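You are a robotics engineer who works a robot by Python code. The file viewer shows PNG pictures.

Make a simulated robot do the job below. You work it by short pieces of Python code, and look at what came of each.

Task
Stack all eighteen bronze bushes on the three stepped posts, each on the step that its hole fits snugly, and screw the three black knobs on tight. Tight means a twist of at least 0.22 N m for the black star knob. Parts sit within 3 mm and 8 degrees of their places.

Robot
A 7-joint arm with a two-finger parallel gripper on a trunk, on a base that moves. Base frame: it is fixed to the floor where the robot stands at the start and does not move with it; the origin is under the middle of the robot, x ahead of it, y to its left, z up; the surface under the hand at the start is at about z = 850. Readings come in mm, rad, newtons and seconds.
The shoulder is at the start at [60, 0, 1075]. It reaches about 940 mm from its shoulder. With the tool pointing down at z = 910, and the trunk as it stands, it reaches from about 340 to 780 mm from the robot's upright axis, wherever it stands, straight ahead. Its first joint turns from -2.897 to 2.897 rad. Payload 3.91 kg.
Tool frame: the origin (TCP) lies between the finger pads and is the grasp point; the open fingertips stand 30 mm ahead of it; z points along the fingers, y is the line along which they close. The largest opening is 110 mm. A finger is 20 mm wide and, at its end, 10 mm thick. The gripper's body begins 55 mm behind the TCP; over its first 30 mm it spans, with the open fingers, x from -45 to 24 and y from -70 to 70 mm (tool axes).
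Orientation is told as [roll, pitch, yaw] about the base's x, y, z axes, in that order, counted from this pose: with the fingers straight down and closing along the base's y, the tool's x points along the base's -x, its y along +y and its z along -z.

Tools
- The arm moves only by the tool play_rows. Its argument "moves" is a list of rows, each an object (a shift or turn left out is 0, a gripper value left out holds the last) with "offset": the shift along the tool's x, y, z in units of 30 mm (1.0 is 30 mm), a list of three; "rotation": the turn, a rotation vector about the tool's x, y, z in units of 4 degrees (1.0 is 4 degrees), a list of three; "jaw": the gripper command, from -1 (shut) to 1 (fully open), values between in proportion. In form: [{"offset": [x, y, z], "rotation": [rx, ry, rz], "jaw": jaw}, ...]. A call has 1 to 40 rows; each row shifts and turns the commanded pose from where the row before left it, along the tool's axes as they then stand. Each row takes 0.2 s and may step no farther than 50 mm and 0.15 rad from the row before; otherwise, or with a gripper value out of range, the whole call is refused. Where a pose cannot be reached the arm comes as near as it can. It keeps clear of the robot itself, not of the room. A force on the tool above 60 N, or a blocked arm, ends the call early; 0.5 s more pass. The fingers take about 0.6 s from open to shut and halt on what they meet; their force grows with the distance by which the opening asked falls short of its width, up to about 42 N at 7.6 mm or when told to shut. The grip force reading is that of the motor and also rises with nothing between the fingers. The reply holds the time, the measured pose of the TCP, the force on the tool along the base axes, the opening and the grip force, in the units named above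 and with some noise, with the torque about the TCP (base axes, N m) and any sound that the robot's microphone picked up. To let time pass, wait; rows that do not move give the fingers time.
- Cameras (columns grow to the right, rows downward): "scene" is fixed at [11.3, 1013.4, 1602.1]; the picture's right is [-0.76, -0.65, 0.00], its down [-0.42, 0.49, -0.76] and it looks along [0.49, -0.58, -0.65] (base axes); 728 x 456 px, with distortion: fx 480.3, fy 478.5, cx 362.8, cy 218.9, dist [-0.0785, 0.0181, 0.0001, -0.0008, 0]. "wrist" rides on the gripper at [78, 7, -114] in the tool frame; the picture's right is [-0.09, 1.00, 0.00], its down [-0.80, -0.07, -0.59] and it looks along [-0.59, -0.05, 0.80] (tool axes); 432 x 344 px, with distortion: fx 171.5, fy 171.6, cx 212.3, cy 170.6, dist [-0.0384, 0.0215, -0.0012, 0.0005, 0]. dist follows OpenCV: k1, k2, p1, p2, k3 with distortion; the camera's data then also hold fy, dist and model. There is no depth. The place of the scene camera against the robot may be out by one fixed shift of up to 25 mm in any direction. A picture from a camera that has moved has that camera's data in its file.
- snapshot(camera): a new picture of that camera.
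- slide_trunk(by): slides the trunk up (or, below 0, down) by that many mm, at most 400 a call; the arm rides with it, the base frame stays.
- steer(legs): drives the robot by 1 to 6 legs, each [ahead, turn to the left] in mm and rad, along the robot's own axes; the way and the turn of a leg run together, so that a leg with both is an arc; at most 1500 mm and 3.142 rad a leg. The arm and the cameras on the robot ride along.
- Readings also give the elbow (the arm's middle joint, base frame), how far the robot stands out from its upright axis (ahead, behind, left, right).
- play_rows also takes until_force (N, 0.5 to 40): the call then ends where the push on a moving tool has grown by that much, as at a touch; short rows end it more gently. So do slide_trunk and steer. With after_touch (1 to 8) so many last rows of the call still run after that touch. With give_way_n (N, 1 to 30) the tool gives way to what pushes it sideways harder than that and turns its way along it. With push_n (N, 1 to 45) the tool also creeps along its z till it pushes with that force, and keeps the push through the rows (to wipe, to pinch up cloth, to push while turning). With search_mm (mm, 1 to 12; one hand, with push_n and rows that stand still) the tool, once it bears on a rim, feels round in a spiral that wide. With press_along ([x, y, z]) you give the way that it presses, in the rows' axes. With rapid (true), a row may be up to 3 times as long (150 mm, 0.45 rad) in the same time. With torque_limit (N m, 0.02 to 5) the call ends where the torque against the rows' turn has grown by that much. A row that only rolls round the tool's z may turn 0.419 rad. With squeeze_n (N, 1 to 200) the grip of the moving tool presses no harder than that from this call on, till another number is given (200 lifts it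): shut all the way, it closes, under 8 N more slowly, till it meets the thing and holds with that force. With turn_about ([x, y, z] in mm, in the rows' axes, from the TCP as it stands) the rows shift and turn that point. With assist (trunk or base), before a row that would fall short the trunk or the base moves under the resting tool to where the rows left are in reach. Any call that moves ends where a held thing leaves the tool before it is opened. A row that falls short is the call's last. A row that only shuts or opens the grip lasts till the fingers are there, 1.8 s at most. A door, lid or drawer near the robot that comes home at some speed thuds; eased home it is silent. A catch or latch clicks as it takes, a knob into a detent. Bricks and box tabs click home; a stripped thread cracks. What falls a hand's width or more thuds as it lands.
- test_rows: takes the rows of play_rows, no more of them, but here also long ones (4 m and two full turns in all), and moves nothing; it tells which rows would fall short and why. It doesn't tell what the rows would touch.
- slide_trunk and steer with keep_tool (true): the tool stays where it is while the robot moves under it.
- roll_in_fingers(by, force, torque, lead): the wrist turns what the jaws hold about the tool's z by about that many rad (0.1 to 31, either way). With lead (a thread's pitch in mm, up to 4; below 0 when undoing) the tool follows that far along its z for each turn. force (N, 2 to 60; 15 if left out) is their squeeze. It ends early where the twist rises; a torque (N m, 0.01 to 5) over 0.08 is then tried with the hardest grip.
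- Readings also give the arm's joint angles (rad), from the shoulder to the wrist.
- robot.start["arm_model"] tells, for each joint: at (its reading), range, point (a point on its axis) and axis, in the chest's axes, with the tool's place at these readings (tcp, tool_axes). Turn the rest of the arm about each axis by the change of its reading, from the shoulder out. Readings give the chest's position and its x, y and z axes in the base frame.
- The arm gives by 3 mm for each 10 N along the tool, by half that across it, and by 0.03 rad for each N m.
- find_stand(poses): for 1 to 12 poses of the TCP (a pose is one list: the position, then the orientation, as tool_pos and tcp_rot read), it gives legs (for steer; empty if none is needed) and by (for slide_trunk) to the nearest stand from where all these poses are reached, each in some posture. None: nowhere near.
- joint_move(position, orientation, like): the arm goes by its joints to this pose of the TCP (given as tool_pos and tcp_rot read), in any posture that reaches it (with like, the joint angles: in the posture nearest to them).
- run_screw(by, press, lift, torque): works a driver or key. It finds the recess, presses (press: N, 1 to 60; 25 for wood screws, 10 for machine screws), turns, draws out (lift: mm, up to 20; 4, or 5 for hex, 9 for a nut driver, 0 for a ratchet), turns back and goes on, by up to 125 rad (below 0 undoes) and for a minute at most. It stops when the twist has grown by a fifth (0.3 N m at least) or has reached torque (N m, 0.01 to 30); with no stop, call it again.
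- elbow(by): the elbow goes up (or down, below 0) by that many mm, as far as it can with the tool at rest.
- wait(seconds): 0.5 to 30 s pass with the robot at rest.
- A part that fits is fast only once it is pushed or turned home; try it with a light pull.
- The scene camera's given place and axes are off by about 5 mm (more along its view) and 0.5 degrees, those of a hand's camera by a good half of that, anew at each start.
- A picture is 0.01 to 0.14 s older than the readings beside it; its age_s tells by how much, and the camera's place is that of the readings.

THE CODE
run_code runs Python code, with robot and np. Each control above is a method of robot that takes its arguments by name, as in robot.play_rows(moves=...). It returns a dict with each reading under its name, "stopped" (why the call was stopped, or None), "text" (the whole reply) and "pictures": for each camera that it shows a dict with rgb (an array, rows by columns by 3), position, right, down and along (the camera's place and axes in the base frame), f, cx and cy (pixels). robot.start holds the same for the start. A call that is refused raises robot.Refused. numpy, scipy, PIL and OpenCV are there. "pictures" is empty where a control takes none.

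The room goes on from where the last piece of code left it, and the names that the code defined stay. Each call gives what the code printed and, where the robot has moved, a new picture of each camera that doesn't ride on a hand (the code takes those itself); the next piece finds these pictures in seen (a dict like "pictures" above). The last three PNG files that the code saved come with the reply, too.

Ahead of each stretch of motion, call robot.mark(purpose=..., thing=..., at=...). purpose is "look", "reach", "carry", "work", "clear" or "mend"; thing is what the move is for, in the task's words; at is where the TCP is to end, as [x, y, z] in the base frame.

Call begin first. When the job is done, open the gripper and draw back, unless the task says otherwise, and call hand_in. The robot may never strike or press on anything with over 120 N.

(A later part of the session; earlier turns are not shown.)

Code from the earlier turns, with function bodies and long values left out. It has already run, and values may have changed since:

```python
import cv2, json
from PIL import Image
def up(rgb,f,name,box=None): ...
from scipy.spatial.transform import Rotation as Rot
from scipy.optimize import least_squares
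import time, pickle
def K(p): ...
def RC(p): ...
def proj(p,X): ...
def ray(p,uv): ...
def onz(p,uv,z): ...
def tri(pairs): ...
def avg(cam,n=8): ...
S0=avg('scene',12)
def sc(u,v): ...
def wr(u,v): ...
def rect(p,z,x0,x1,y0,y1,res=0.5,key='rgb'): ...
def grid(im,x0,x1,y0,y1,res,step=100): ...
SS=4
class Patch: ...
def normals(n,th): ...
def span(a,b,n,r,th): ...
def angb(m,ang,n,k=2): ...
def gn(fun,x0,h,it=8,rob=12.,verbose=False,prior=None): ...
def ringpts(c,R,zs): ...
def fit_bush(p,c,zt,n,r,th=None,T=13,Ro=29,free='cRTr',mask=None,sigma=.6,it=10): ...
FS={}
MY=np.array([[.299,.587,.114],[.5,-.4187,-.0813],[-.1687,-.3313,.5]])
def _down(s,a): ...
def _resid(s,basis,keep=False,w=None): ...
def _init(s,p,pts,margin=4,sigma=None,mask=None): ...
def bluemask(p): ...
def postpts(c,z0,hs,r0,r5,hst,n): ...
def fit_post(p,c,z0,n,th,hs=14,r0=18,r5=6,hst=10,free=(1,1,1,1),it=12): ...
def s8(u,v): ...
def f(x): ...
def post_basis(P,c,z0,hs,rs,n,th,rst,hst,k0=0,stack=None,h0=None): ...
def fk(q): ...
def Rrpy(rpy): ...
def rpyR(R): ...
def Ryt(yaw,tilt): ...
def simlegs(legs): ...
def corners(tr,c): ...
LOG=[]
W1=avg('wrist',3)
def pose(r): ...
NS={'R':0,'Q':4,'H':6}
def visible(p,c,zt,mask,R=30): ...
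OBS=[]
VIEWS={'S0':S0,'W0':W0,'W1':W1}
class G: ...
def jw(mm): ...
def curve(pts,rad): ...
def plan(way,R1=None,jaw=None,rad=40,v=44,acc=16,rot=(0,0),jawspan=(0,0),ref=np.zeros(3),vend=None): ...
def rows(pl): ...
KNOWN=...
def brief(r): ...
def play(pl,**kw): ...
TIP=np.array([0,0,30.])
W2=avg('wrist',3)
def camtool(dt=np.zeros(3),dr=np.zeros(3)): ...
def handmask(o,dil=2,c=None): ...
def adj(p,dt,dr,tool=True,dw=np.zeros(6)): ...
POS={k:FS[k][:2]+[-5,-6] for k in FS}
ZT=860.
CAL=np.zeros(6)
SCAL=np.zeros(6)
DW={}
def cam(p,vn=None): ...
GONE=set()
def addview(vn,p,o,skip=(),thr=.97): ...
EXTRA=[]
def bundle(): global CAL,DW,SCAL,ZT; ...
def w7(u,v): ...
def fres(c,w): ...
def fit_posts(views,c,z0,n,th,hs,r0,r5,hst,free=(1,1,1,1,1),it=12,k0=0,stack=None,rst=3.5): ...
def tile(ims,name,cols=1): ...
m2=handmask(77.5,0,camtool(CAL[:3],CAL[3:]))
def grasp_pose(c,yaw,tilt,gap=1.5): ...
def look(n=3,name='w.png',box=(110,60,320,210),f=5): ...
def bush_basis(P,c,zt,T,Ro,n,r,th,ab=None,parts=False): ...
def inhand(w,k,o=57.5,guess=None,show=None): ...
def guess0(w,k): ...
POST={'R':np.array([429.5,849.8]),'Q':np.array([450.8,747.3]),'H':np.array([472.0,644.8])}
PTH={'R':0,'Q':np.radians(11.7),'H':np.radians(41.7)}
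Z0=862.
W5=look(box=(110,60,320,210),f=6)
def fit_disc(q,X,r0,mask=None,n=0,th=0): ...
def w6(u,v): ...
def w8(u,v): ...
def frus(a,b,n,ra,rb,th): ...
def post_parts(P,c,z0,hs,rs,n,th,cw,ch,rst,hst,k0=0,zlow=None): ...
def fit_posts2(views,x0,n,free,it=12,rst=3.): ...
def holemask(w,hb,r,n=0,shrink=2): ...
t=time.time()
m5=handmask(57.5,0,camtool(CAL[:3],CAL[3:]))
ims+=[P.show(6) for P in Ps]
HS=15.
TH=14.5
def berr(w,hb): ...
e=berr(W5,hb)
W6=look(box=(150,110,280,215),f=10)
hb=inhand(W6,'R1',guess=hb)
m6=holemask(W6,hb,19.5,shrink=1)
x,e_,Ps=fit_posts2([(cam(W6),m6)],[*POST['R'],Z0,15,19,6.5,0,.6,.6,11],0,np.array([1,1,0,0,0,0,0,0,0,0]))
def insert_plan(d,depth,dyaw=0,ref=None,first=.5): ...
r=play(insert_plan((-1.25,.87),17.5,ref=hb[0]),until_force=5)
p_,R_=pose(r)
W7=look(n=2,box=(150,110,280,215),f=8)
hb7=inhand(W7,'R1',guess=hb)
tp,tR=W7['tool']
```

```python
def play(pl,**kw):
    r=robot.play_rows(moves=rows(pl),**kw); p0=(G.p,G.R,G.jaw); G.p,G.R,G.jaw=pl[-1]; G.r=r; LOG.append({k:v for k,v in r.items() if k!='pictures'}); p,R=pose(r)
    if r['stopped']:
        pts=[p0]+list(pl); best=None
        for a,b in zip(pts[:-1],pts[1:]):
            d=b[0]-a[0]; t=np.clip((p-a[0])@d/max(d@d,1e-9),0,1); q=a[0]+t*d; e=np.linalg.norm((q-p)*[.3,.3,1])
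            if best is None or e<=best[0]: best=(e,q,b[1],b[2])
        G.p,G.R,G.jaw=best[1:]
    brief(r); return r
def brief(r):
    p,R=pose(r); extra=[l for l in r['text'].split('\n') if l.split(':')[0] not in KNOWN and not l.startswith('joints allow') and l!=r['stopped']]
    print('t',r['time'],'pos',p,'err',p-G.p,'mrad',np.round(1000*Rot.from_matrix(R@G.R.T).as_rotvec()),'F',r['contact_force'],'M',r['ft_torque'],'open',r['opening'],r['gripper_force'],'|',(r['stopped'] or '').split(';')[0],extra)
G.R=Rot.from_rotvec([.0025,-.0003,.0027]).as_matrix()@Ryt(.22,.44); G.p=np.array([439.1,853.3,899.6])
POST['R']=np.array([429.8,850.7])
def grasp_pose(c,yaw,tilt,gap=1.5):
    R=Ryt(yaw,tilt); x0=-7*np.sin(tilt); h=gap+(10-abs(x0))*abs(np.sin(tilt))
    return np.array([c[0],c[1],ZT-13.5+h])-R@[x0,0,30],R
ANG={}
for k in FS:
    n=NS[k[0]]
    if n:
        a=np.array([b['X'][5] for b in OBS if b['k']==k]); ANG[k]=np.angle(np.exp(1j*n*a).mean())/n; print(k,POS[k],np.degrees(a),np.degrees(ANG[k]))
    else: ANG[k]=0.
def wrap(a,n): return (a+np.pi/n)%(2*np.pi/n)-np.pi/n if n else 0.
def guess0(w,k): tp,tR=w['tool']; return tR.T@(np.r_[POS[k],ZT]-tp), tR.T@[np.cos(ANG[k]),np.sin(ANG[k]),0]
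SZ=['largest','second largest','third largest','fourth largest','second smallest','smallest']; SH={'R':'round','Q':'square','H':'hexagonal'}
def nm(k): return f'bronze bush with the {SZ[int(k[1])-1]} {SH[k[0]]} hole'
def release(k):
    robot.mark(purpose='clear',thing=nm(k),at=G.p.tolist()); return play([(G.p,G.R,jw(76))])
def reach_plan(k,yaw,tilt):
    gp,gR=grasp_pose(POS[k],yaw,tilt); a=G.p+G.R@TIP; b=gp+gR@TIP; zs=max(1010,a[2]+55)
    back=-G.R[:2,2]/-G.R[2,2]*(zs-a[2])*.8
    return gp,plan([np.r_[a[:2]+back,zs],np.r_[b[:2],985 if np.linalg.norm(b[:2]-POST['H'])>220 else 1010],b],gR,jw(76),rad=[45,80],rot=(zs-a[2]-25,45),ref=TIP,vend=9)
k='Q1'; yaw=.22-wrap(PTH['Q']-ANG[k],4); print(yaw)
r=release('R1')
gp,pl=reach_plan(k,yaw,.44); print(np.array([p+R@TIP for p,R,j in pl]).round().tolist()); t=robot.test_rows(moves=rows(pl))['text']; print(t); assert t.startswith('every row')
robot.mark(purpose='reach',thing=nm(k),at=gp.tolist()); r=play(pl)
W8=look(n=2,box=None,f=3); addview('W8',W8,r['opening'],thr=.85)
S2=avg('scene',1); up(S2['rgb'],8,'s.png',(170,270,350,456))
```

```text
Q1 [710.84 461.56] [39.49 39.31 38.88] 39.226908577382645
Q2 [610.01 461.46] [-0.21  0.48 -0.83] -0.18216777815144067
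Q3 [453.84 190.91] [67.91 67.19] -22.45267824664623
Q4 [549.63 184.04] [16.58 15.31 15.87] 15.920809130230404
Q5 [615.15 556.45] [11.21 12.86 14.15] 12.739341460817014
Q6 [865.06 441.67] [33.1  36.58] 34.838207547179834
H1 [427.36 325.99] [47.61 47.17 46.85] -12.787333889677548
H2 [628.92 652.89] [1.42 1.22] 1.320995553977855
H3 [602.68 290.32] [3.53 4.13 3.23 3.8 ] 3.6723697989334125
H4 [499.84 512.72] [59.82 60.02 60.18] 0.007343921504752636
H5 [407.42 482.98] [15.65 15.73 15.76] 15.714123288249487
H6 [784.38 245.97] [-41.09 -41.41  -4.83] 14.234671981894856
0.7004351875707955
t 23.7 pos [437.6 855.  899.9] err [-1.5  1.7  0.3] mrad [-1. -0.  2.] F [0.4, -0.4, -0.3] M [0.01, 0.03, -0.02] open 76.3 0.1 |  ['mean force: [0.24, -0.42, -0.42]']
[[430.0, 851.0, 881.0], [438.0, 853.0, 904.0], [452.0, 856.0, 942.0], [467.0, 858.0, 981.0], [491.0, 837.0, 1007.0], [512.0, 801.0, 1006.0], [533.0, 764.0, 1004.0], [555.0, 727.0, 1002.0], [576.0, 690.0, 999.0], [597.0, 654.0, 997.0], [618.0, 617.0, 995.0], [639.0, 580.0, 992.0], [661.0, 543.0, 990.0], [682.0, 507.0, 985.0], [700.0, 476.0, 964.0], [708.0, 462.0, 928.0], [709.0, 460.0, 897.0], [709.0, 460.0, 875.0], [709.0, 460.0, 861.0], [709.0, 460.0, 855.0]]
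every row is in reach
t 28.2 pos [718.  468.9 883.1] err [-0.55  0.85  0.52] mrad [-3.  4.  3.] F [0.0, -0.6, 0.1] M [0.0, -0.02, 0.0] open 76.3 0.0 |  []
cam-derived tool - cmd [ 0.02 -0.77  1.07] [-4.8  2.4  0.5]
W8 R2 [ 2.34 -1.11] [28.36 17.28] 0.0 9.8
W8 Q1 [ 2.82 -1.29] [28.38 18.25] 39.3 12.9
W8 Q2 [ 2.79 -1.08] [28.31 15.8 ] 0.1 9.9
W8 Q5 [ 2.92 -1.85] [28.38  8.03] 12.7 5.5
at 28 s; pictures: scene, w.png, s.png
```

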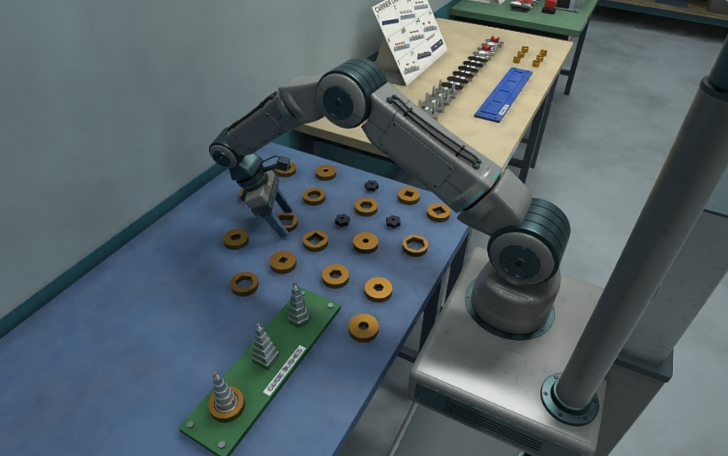

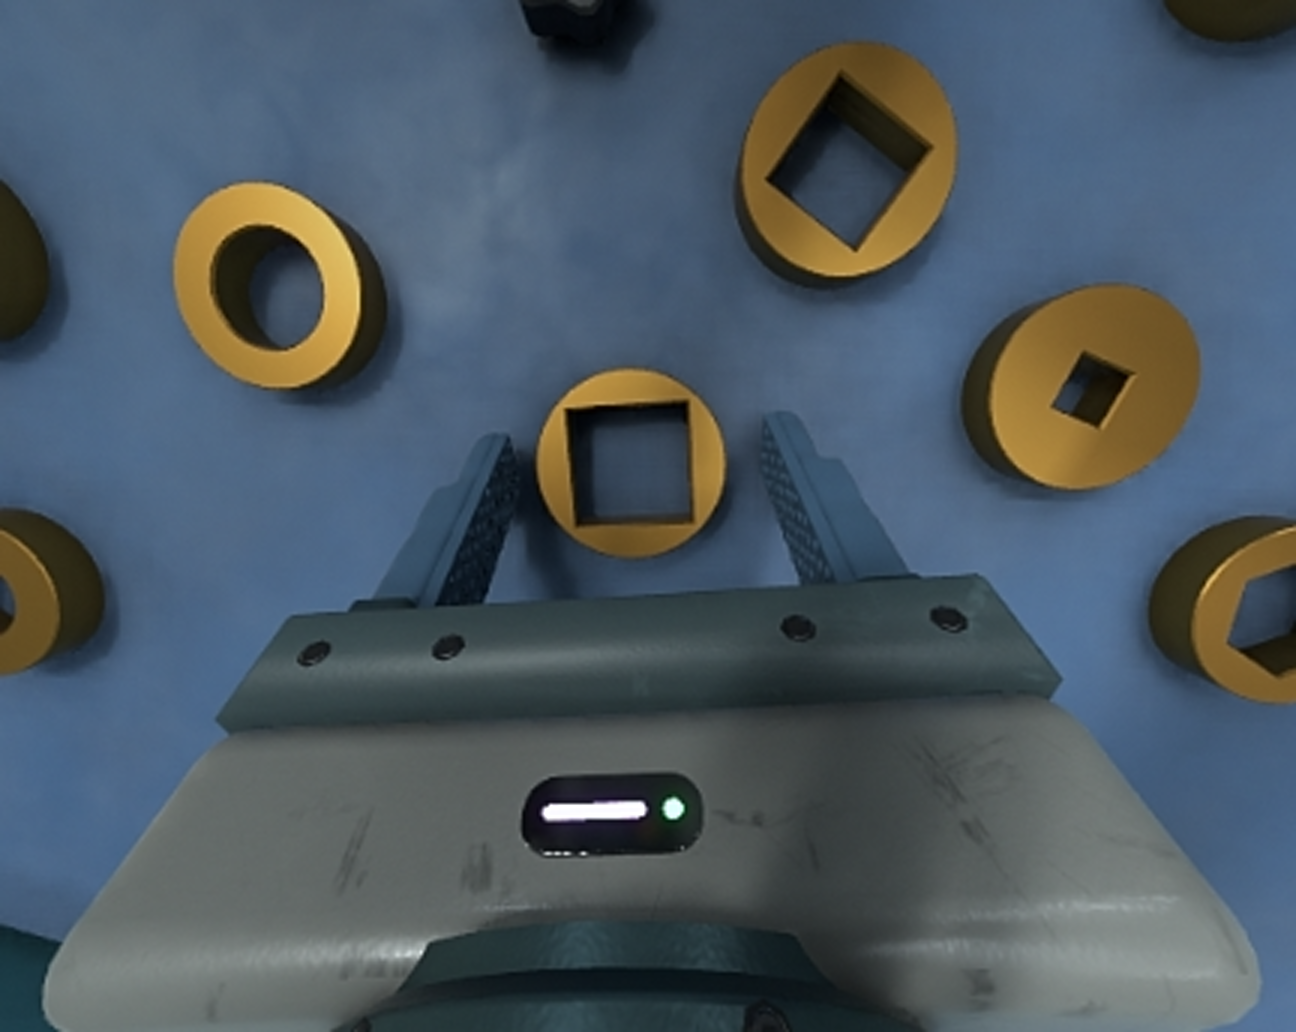

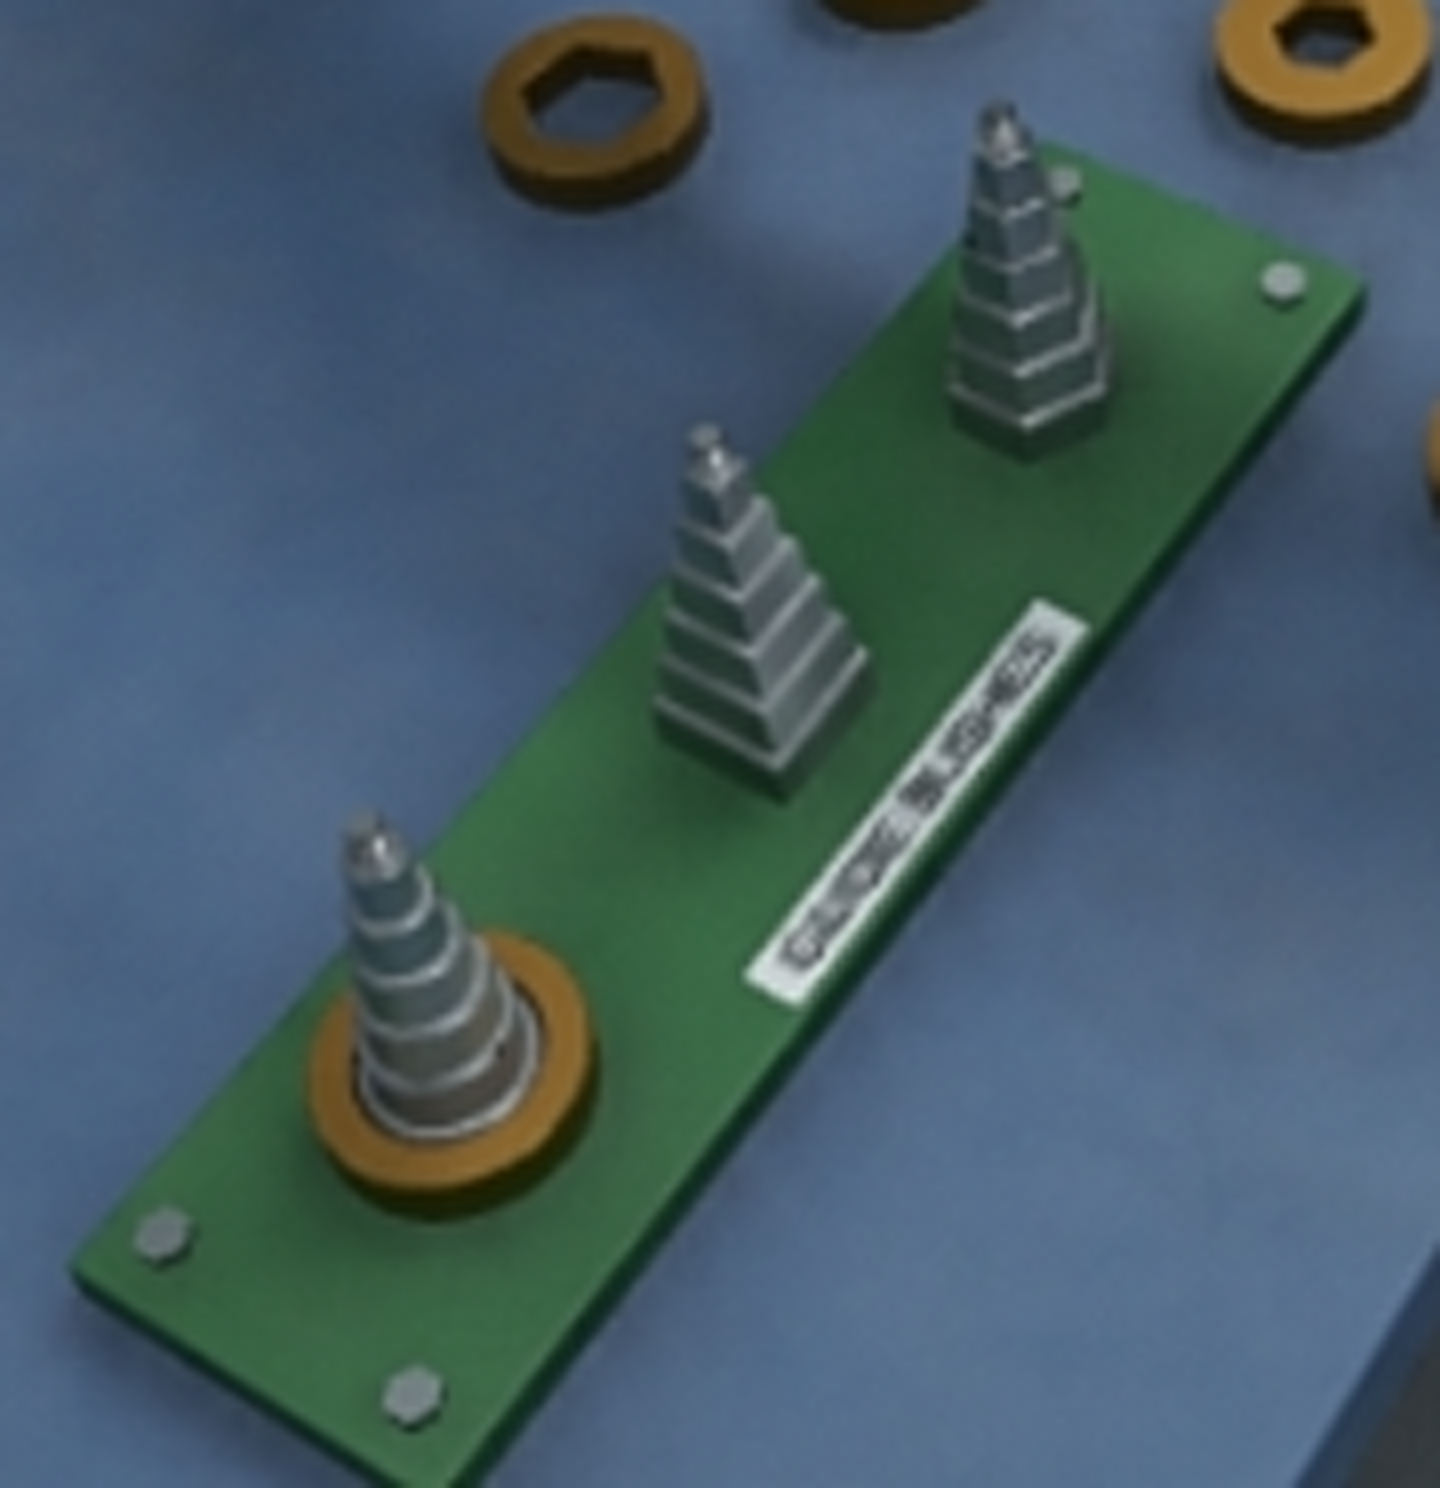

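```python
import inspect
def bundle():
    global ZT,CAL,SCAL,DW
    ks=list(POS); vs=[v for v in VIEWS if v!='S0' and any(b['v']==v for b in OBS)]
    def unpack(x): return x[0],x[1:7],x[7:13],dict(zip(ks,x[13:13+2*len(ks)].reshape(-1,2))),dict(zip(vs,x[13+2*len(ks):].reshape(-1,6)))
    by={v:[b for b in OBS if b['v']==v] for v in VIEWS}
    def f(x):
        z,c,s,ps,dw=unpack(x); out=[c/[3,3,3,.005,.005,.005],s/[15,15,15,.01,.01,.01]]+[dw[v]/([3,3,1,.003,.003,.004] if v=='W0' else [1,1,1,.003,.003,.003]) for v in vs]
        for fn in EXTRA: out.append(np.atleast_1d(fn(z,c,s)))
        for v,bs in by.items():
            if not bs: continue
            q=adj(VIEWS[v],s[:3],s[3:],False) if v=='S0' else adj(VIEWS[v],c[:3],c[3:],True,dw[v])
            out.append((proj(q,[[*ps[b['k']],z] for b in bs])-[b['uv'] for b in bs]).ravel()/.1)
        return np.concatenate(out)
    x0=np.r_[ZT,CAL,SCAL,np.ravel([POS[k] for k in ks]),np.ravel([DW.get(v,np.zeros(6)) for v in vs])]
    res=least_squares(f,x0,x_scale='jac',loss='soft_l1',f_scale=2); sd=np.sqrt(np.diag(np.linalg.inv(res.jac.T@res.jac)))
    ZT,CAL,SCAL,ps,DW=unpack(res.x); POS.update(ps); sc_=np.array([1,1,1,1e3,1e3,1e3])
    print('rms',np.sqrt((res.fun**2).mean()),'ZT',ZT,sd[0],'\nCAL',CAL*sc_,sd[1:7]*sc_,'\nSCAL',SCAL*sc_)
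    for v in vs: print(v,DW[v]*sc_)
bundle()
def grip(k):
    r=play([(G.p,G.R,-1)]); assert 55<r['opening']<59; GONE.add(k)
def preguess(w,k):
    b=[o for o in OBS if o['k']==k and VIEWS[o['v']] is w][-1]; tp,tR=w['tool']; g=tR.T@(np.r_[b['X'][:2],b['z']]-tp); g[1]=0; a=b['X'][5]
    return g,tR.T@[np.cos(a),np.sin(a),0]
ZS=963.; ERR={f:np.zeros(3) for f in 'RQH'}; Z0=863.; TH=15.
def seat(l): return Z0+HS*l          # top of the bush of level l (1..6), when seated
def hover_z(l): return seat(l)+2*HS+3 if l<6 else ZS+TH+3.5
def carry(k,hb,yaw_hint=.22,zh=None):
    f,l=k[0],int(k[1]); n=NS[f]; v=G.R@hb[1]; cur=rpyR(G.R)[2]
    d=yaw_hint-cur; d+=wrap(PTH[f]-np.arctan2(v[1],v[0])-d,n); R=Rot.from_rotvec([0,0,d]).as_matrix()@G.R
    a=G.p+G.R@hb[0]; b=np.r_[POST[f],zh or hover_z(l)]-ERR[f]; dist=np.linalg.norm((b-a)[:2])
    near=min(np.linalg.norm(a[:2]-POST[q]) for q in POST)
    pl=plan([np.r_[a[:2],1018 if near<230 else 990],np.r_[b[:2],1024],b],R,rad=[75,36],rot=(35,1024-b[2]),ref=hb[0],vend=8)
    T=np.array([p+R_@hb[0] for p,R_,j in pl]); T=np.vstack([T[:-1]+(T[1:]-T[:-1])*t for t in np.linspace(0,1,6)])
    for q in POST:
        dd=np.linalg.norm(T[:,:2]-(POST[q]-ERR[f][:2]),axis=1); bad=(T[:,2]-TH<ZS+8)&(dd<62)&(dd>2.5); assert not bad.any(),(q,T[bad])
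    t=robot.test_rows(moves=rows(pl))['text']; assert t.startswith('every row'),t
    robot.mark(purpose='carry',thing=nm(k),at=(np.r_[POST[f],seat(l)]-R@hb[0]).tolist()); return play(pl)
k='Q1'; hb=preguess(W8,k); grip(k); r=carry(k,hb)
W=look(box=(150,110,280,215),f=10); hb=inhand(W,k,guess=hb); tp,tR=W['tool']; print('bush top',tp+tR@hb[0],r['joint angles'])
x,e_,Ps=fit_posts2([(cam(W),holemask(W,hb,18,4,shrink=1))],[*POST['Q'],Z0,15,17.5,5,PTH['Q'],.6,.6,10],4,np.array([1,1,0,0,0,0,1,0,0,0]),rst=3.7); print(x,np.degrees(x[6]),e_)
d=fit_disc(cam(W),np.r_[x[:2],963],3); print(d[:2]); tile([Ps[0].show(8),d[2].show(8)],'f.png')
```

```text
rms 0.3630003186931699 ZT 861.8741334552627 1.263991840402296 
CAL [ 1.08 -0.08  2.94  1.29  2.58  1.78] [0.43 0.33 0.85 1.89 1.78 2.3 ] 
SCAL [-8.93 -3.55 -1.7  -6.91 -1.49  2.12]
W0 [ 1.05  0.36  0.9  -0.06  1.52 -2.46]
W1 [-0.3  -0.28  0.44  0.57  0.84  0.75]
W2 [ 0.6  -0.3  -0.37  0.46 -0.05  1.56]
W3 [ 0.31  0.16 -0.84  0.62 -0.25  0.13]
W8 [-0.69  0.4  -0.11 -0.12 -2.14  0.17]
t 29.1 pos [718.1 468.9 883.1] err [-0.45  0.85  0.52] mrad [-5.  3.  3.] F [-0.8, -0.1, 0.3] M [0.0, -0.04, 0.03] open 57.2 42.1 |  ['mean force: [-0.09, -0.27, 0.62]']
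t 33.2 pos [457.4 752.  933.2] err [-1.18  1.82  1.68] mrad [-5. -2. -1.] F [0.3, 0.0, -1.9] M [0.0, -0.01, -0.02] open 57.2 42.5 |  []
cam-derived tool - cmd [-0.49  0.47  0.41] [-7.9 -2.8 -3.1]
Q1 in hand [-1.41 -0.18 22.02] moved [ 0.11 -0.16] Ro,r [28.29 18.17] angle 11.68 turned 0.15 e 34.2
bush top [450.27 748.57 911.4 ] [-0.447, 0.682, 0.168, 1.712, 0.148, 1.129, 0.513]
[450.56 748.82 863.    15.    17.5    5.     0.21   0.6    0.6   10.  ] 12.312751816909524 37.38999293986792
(array([451.79, 749.92,   1.82]), 29.12459065507276)
at 33 s; pictures: scene, w.png, f.png
```

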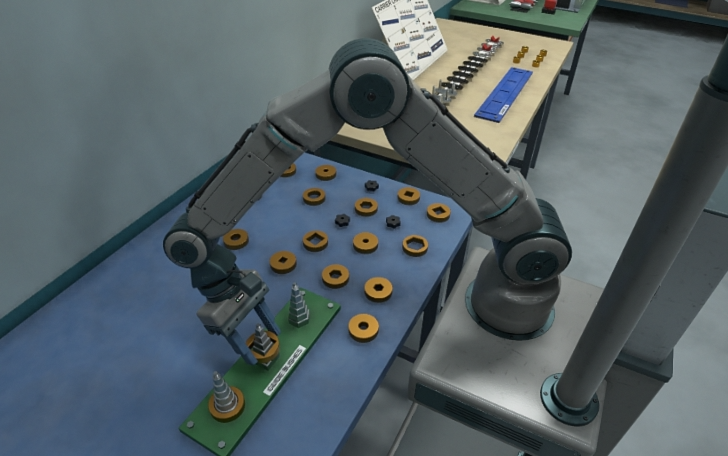

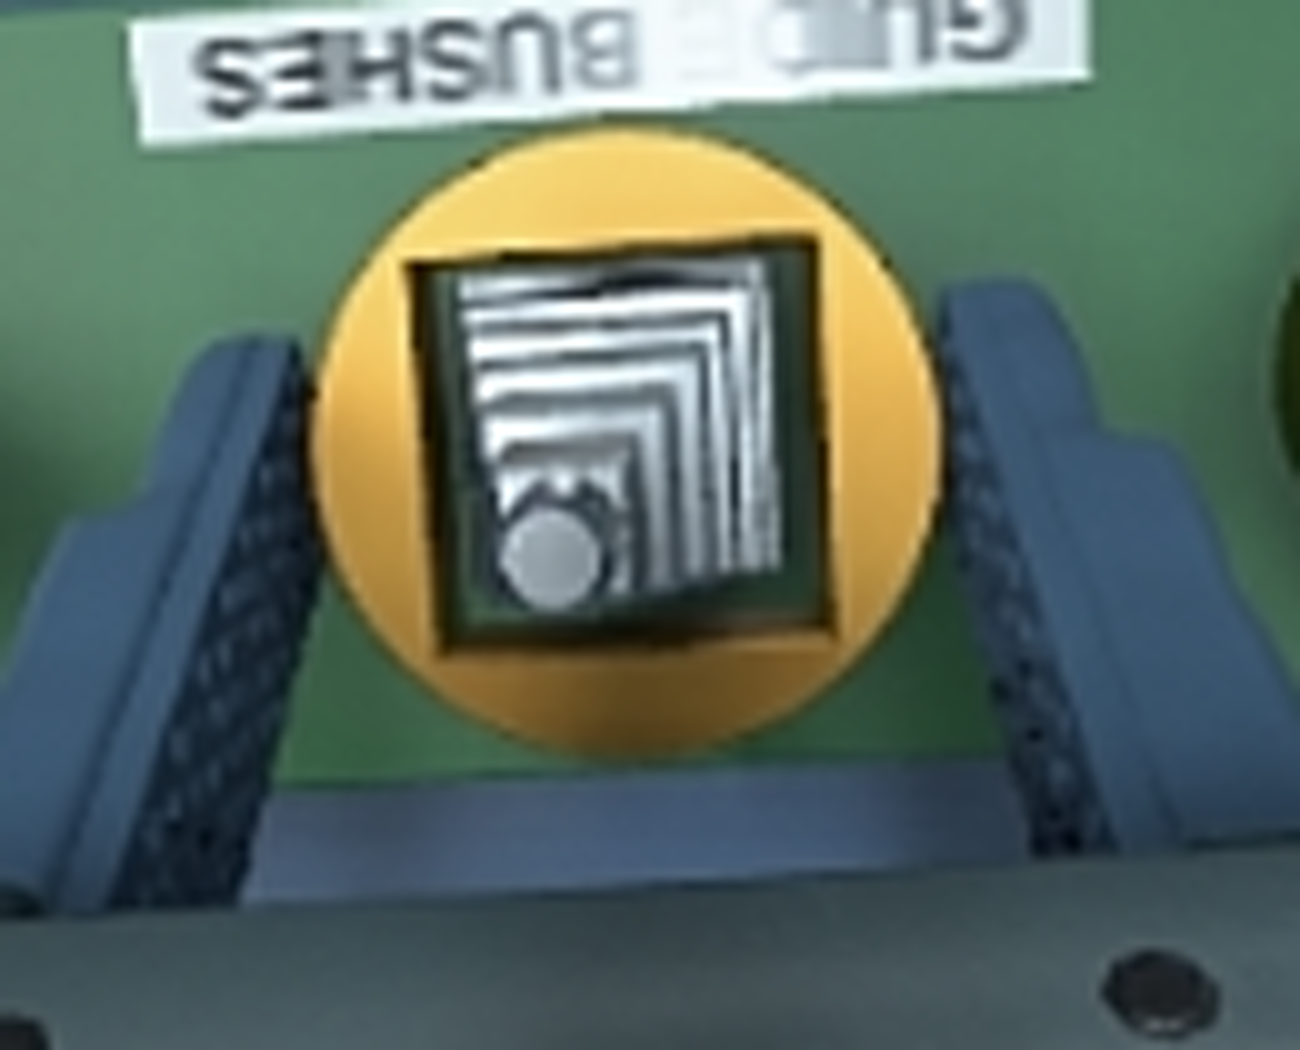

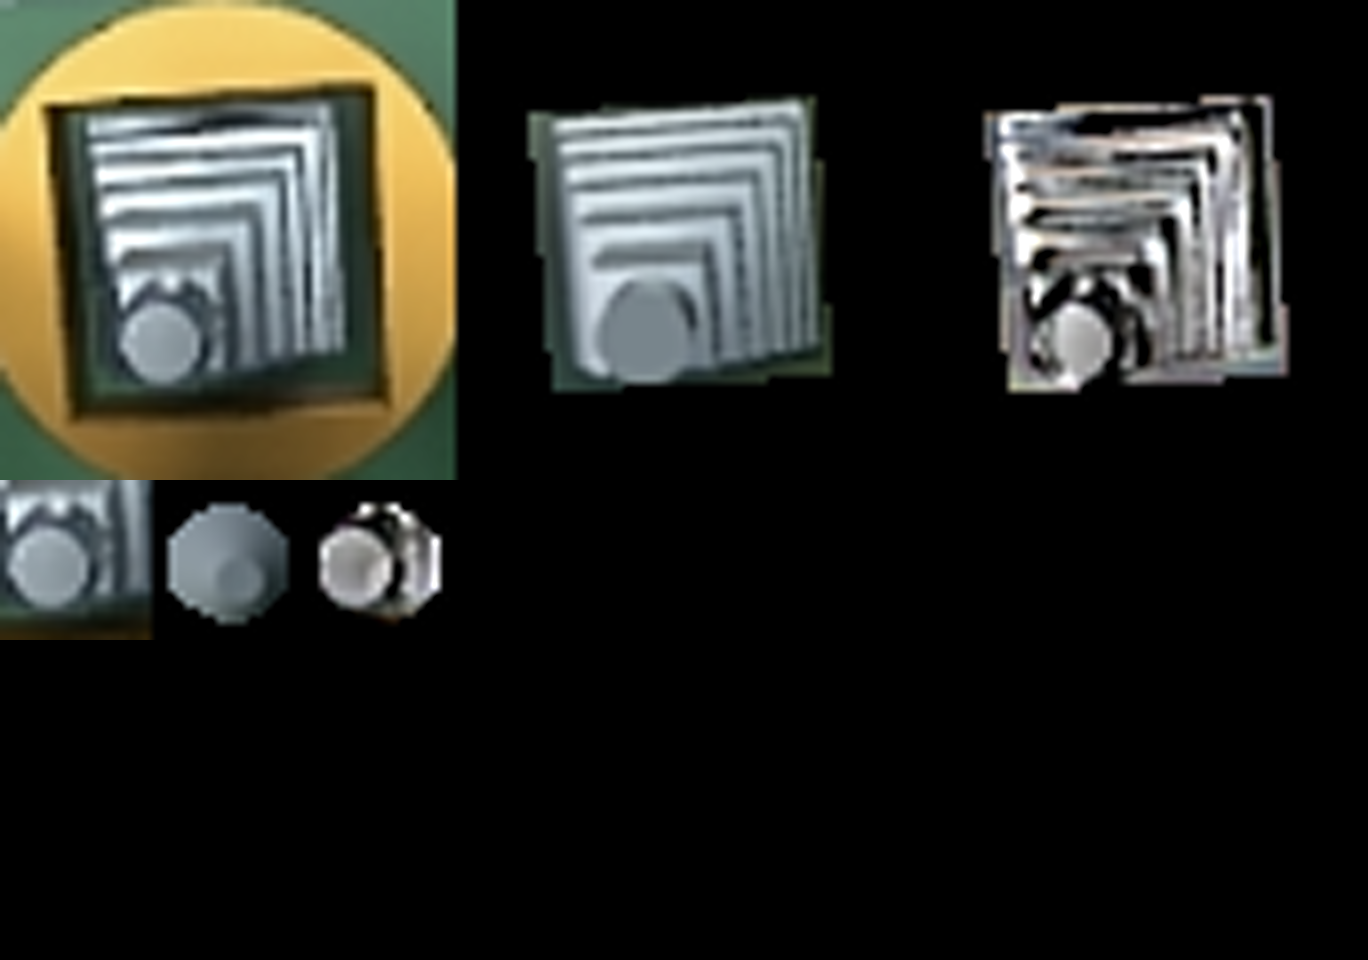

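```python
from scipy.ndimage import map_coordinates
def post_parts(P,c,z0,hs,rs,n,th,cw,ch,rst,hst,k0=0,zlow=None):
    N=len(P.sl); done=np.zeros(N,bool); tops=np.zeros(N); side=np.zeros(N); cham=np.zeros(N); ang=np.zeros(N); lev=np.zeros(N); tang=np.zeros(N); out=[]
    zt=z0+6*hs
    a,mid,b=P.at(zt+hst,c),P.at(zt+hst-1.5,c),P.at(zt,c); ti,to,ai=frus(a,mid,0,3.,4.,0)
    m=(ti<=0)&(to>=0); s=(ti>0)&(ti<1)&(ti<to); out+=[m*1.,m*a[:,0]/3,m*a[:,1]/3]+angb(s*1.,ai,0,2); done|=m|s
    ti,to,ai,_=span(mid,b,0,4,0); s=(to>0)&(ti<1)&(ti<to)&~done; out+=[s*1.]; done|=s
    for k in range(5,k0-1,-1):
        zb=z0+k*hs if (k>k0 or zlow is None) else zlow; z1=z0+(k+1)*hs
        a,mid,b=P.at(z1,c),P.at(z1-ch,c),P.at(min(zb,z1-ch-.01),c); ti,to,ai=frus(a,mid,n,rs[k]-cw,rs[k],th)
        m=(ti<=0)&(to>=0)&~done; s=(ti>0)&(ti<1)&(ti<to)&~done; out.append(m*1.)
        tops[m]=1; tang[m]=np.arctan2(a[m,1],a[m,0]); cham[s]=1; ang[s]=ai[s]; lev[m|s]=(k-2.5)/2.5; done|=m|s
        ti,to,ai,_=span(mid,b,n,rs[k],th); s=(to>0)&(ti<1)&(ti<to)&~done; side[s]=1; ang[s]=ai[s]; lev[s]=(k-2.5)/2.5; done|=s
    sb=angb(side,ang,n,2); cb=angb(cham,ang,n,3); tb=angb(tops,tang,0,2)[1:]; out+=tb+[tb[0]*lev,tb[1]*lev,cham*lev,side*lev]+cb+sb
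    return out,~done*1.
def find_stud(q,c,rng=4):
    Y=q['img']@MY[0]; g=np.arange(-rng,rng+.01,.2); C=np.stack(np.meshgrid(g,g),-1).reshape(-1,2)+c; a=np.linspace(0,2*np.pi,24,endpoint=False); U=np.c_[np.cos(a),np.sin(a)]
    def ring(r):
        X=(C[:,None]+r*U).reshape(-1,2); uv=proj(q,np.c_[X,np.full(len(X),ZS)]); return map_coordinates(Y,uv.T[::-1],order=1).reshape(len(C),-1)
    d=ring(2.45)-ring(3.55); s=np.clip(d,-80,50).mean(1)-.7*np.c_[ring(1),ring(2.2)].std(1); return C[s.argmax()],s.max()
RS={'R':(19,6.5),'Q':(17.5,5),'H':(18.75,6.25)}
def poly(c,r,n,th,z):
    nn=n or 48; a=th+(np.arange(nn)+.5)*2*np.pi/nn; rr=r/np.cos(np.pi/nn); return np.c_[c[0]+rr*np.cos(a),c[1]+rr*np.sin(a),np.full(nn,z)]
def overlay(q,polys,box=(165,112,265,212),f=8):
    im=cv2.resize(q['rgb'][box[1]:box[3],box[0]:box[2]],None,fx=f,fy=f,interpolation=cv2.INTER_CUBIC)
    for X,col in polys: cv2.polylines(im,[np.round(((proj(q,X)-box[:2]+.5)*f-.5)*16).astype(np.int32)],True,col,1,cv2.LINE_AA,4)
    return im
def hcat(ims):
    h=max(i.shape[0] for i in ims); return np.hstack([np.pad(i,((0,h-i.shape[0]),(0,0),(0,0))) for i in ims])
def measure(W,k,hb):
    f,l=k[0],int(k[1]); n=NS[f]; q=cam(W); tp,tR=W['tool']; b=tp+tR@hb[0]; v=tR@hb[1]; ab=np.arctan2(v[1],v[0]); rs=np.linspace(*RS[f],6)
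    c,s=find_stud(q,POST[f]); d=fit_disc(q,np.r_[c,ZS],3); print('stud coarse',c,round(s),'disc',d[0],round(d[1],1))
    m=holemask(W,hb,rs[l-1]+.4,n,shrink=1); ims=[]
    if l<=4:
        x,e_,Ps=fit_posts2([(q,m)],[*c,Z0,15,*RS[f],PTH[f],.6,.6,ZS-Z0-90],n,np.array([1,1,0,0,0,0,1,0,0,0])); print('post',x[:2],round(np.degrees(x[6]),2),round(e_,1)); ims.append(Ps[0].show(5))
    else: x=np.r_[c,0,0,0,0,PTH[f]]
    print('bush',b,round(np.degrees(PTH[f]+wrap(ab-PTH[f],n)),2),'| shift by coarse',c-b[:2],'disc',d[0][:2]-b[:2],'post',x[:2]-b[:2])
    im=overlay(q,[(poly(x[:2],3,0,0,ZS),(255,0,0))]+[(poly(x[:2],rs[j]-.6,n,x[6],seat(j+1)),(255,0,0)) for j in (5,)]+[(poly(b,28.3,0,0,b[2]),(0,0,255)),(poly(b,rs[l-1]+.8,n,ab,b[2]),(0,255,255))])
    Image.fromarray(hcat([im]+ims)).save('w.png')
    return dict(b=b,ab=ab,c=c,disc=d[0][:2],post=x[:2],th=x[6])
M=measure(W,k,hb)
x,e_,Ps=fit_posts2([(cam(W),holemask(W,hb,18,4,shrink=1))],[*M['post'],Z0,15,17.5,5,PTH['Q'],.6,.6,10],4,np.array([1,1,1,0,1,1,1,1,0,1])); print(x,np.degrees(x[6]),e_)
```

```text
stud coarse [451.4 747. ] 44 disc [451.16 746.76   2.99] 16.2
post [451.32 746.65] 11.44 21.0
bush [450.27 748.57 911.4 ] 11.68 | shift by coarse [ 1.13 -1.57] disc [ 0.89 -1.82] post [ 1.05 -1.92]
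[451.2  746.71 863.01  15.    17.37   4.98   0.2    0.79   0.6    9.6 ] 11.584095926734024 19.826182323834757
at 33 s; pictures: w.png
```

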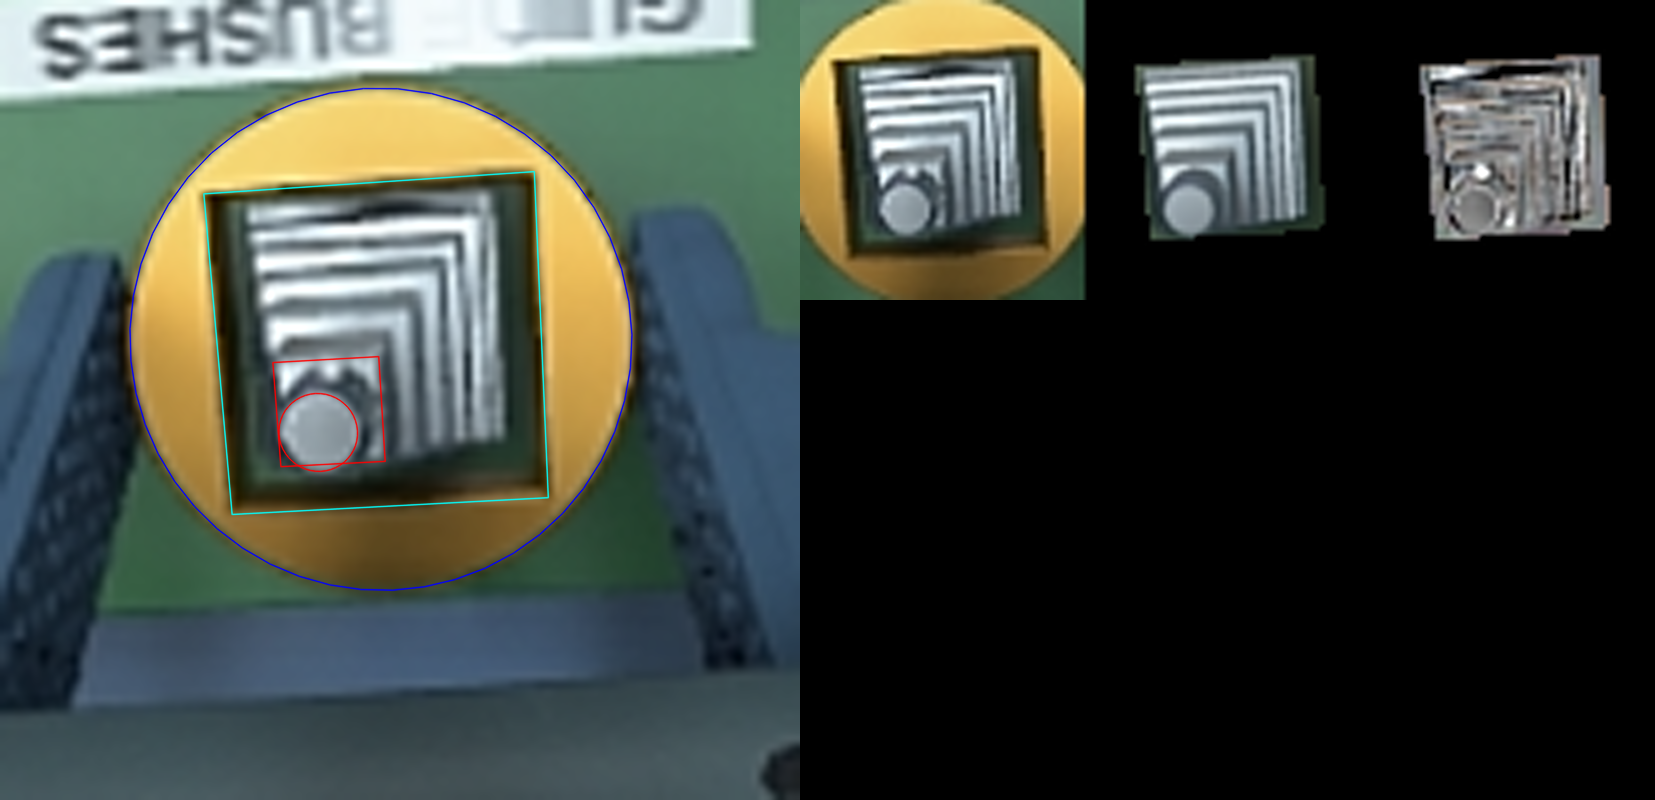

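```python
def insert(k,hb,M,d=None,dyaw=None,F=6):
    f,l=k[0],int(k[1]); n=NS[f]
    if d is None: d=(M['post']+M['disc'])/2-M['b'][:2]
    if dyaw is None: dyaw=wrap(PTH[f]-M['ab'],n)
    b=G.p+G.R@hb[0]; pr,Rr=pose(G.r); z=(M['b'][2]+(pr+Rr@hb[0])[2])/2; R=Rot.from_rotvec([0,0,dyaw]).as_matrix()@G.R
    ERR[f]=np.r_[POST[f]-(b[:2]+d),z-b[2]]
    h=z-seat(l); hs=[q for q in ([29,24,20,17,14.7,12.2,8.5,4.5,1.7,-.2,-1.8] if l<6 else [27.5,26,24.3,22,19.5,17,14.7,12.2,8.5,4.5,1.7,-.2,-1.8]) if q<h]
    r=play([(b+[d[0],d[1],q-h]-R@hb[0],R,G.jaw) for q in hs],until_force=F); p_,R_=pose(r); top=(p_+R_@hb[0])[2]-seat(l); print('above seat',round(top,1),'ERR',ERR[f]); return top
top=insert(k,hb,M)
W7=look(n=1,box=(150,110,280,215),f=6)
```

```text
t 35.6 pos [458.5 748.9 897.7] err [-1.04  0.59  2.02] mrad [-6.  1. -1.] F [0.5, -0.8, 1.5] M [-0.01, 0.09, 0.01] open 57.2 42.3 |  []
above seat -0.8 ERR [-1.07  2.03  1.04]
cam-derived tool - cmd [0.15 1.58 1.59] [-5.8 -0.5 -1. ]
at 36 s; pictures: scene, w.png
```

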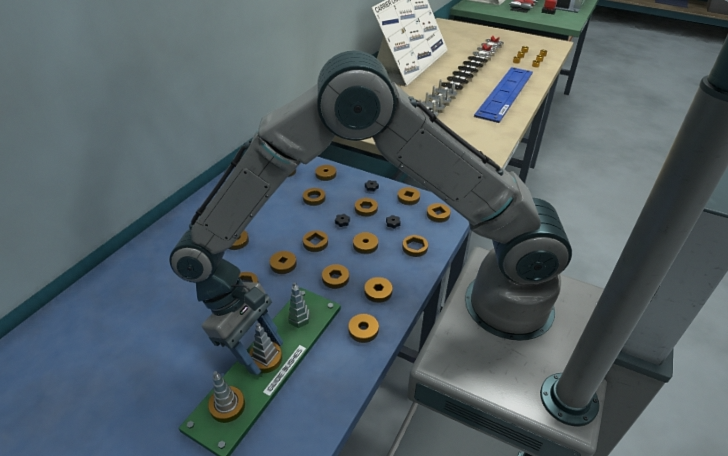

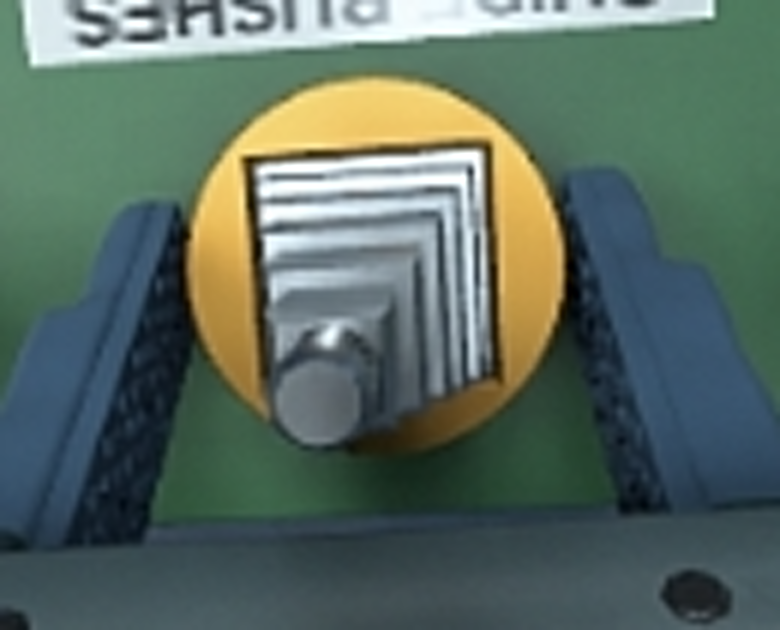

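```python
LEVEL={'R':1,'Q':1,'H':0}
KN={'K1':np.array([514.,295.]),'K2':np.array([610.,370.]),'K3':np.array([646.,215.])}
def handpts(o):
    P=[[x,s*(o/2+y),z] for s in (1,-1) for x in (-10,0,10) for z in np.arange(30,-56,-8.5) for y in ((0,10) if z>2 else (0,16))]
    P+=[[x,y,-55] for x in np.linspace(-45,24,12) for y in np.linspace(-70,70,21)]; return np.array(P,float)
def clearance(pl,skip=()):
    best=(1e9,); seq=[(G.p,G.R,G.jaw)]+list(pl); cyl=[]
    for f in POST:
        fac={'R':1,'Q':1.41,'H':1.15}[f]; cyl+=[(f,POST[f],4,ZS),(f,POST[f],28.75,seat(LEVEL[f]))]+[(f,POST[f],r*fac,seat(j+1)) for j,r in enumerate(np.linspace(*RS[f],6))]
    cyl+=[(k,POS[k],28.75,ZT) for k in POS if k not in GONE]+[(k,KN[k],20,870) for k in KN]
    for i,(a,b) in enumerate(zip(seq[:-1],seq[1:])):
        A=a[0]+handpts((a[2]+1)*55)@a[1].T; Bp=b[0]+handpts((b[2]+1)*55)@b[1].T; X=np.vstack([A+(Bp-A)*t for t in (.25,.5,.75,1)])
        for name,c,rr,z in cyl:
            if name in skip: continue
            d=np.maximum(np.linalg.norm(X[:,:2]-c,axis=1)-rr,X[:,2]-z).min()
            if d<best[0]: best=(round(float(d),1),name,i)
    return best
def reanchor(f,rot=None):
    G.p=G.p+ERR[f]; ERR[f]=np.zeros(3)
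    if rot is not None: G.R=Rot.from_rotvec(rot).as_matrix()@G.R
def reach(k,tilt=.44,place=.22,yaw=None):
    global W
    f=k[0]
    if yaw is None: yaw=place-wrap(PTH[f]-ANG[k],NS[f])
    gp,pl=reach_plan(k,yaw,tilt); cl=clearance(pl); t=robot.test_rows(moves=rows(pl))['text']; print(k,'yaw',round(yaw,2),'clear',cl,t); assert t.startswith('every row') and cl[0]>3.5
    robot.mark(purpose='reach',thing=nm(k),at=gp.tolist()); r=play(pl); assert not r['stopped']
    W=look(n=2,name='p.png',box=(0,0,432,230),f=2); addview('P'+k,W,r['opening'],thr=.85); hb=preguess(W,k)
    o=[o for o in OBS if o['k']==k and o['v']=='P'+k][-1]; tp,tR=W['tool']; g=tR.T@(np.r_[o['X'][:2],o['z']]-tp); print('in tool',g); assert abs(g[1])<5
    return hb
def bring(k,hb,place=.22):
    global W
    grip(k); r=carry(k,hb,place); assert not r['stopped']
    W=look(n=2); hb=inhand(W,k,guess=hb); M=measure(W,k,hb); HOV[k]=(W,hb,M); print(r['joint angles'],r['chest position']); return hb,M
HOV={}
def grasp_pose(c,yaw,tilt,gap=1.5):
    R=Ryt(yaw,tilt); x0=-7*np.sin(tilt); h=gap+(10-abs(x0))*abs(np.sin(tilt))
    return np.array([c[0],c[1],849.3+h])-R@[x0,0,30],R
reanchor('Q',[-.0045,0,0]); release('Q1')
k='H1'; hb=reach(k); hb,M=bring(k,hb)
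```

```text
t 36.2 pos [459.  750.5 897.7] err [0.53 0.16 0.98] mrad [ 1.  1. -2.] F [0.0, 0.2, 0.4] M [0.0, -0.03, 0.04] open 76.4 0.0 |  ['mean force: [0.42, 0.17, 0.51]']
H1 yaw 0.32 clear (5.9, 'Q', 0) every row is in reach
t 40.4 pos [436.9 328.6 882.2] err [-0.86  0.36 -0.  ] mrad [ 6. -0. -5.] F [0.3, 0.2, 0.3] M [-0.05, 0.03, -0.01] open 76.4 0.0 |  []
cam-derived tool - cmd [-0.56 -0.72  0.24] [ 4.9 -0.3 -4.5]
PH1 Q3 [-1.6  -1.03] [28.59 13.27] 66.7 8.9
PH1 H1 [-1.24 -1.02] [28.74 19.97] 47.0 13.7
PH1 H5 [-1.52 -0.55] [29.    9.66] 16.4 6.3
in tool [ 1.07 -0.22 23.22]
t 41.4 pos [436.7 328.8 882.1] err [-1.06  0.56 -0.1 ] mrad [ 6. -0. -5.] F [0.2, -0.6, 0.0] M [-0.04, 0.01, -0.02] open 57.0 42.3 |  ['mean force: [-0.03, -0.02, 0.43]']
t 45.0 pos [482.2 645.4 932.5] err [-0.1  -2.47  0.95] mrad [ 1. -2.  2.] F [-0.6, 0.7, -1.1] M [-0.01, 0.02, -0.03] open 57.0 41.2 |  []
cam-derived tool - cmd [-0.43 -2.48  1.2 ] [-0.6 -0.3 -1.3]
H1 in hand [ 0.95 -0.18 23.16] moved [ 0.17 -0.15] Ro,r [28.61 19.77] angle 41.52 turned -0.11 e 39.3
stud coarse [471.1 644.9] 11 disc [470.59 645.     4.04] 20.3
post [471.06 644.8 ] 41.88 19.8
bush [471.44 642.87 912.2 ] 41.52 | shift by coarse [-0.34  2.03] disc [-0.85  2.12] post [-0.38  1.93]
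[-0.274, 0.586, 0.129, 1.899, 0.11, 1.07, 0.325] [107.8, 377.5, 1075.9]
at 45 s; pictures: scene, p.png, w.png
```

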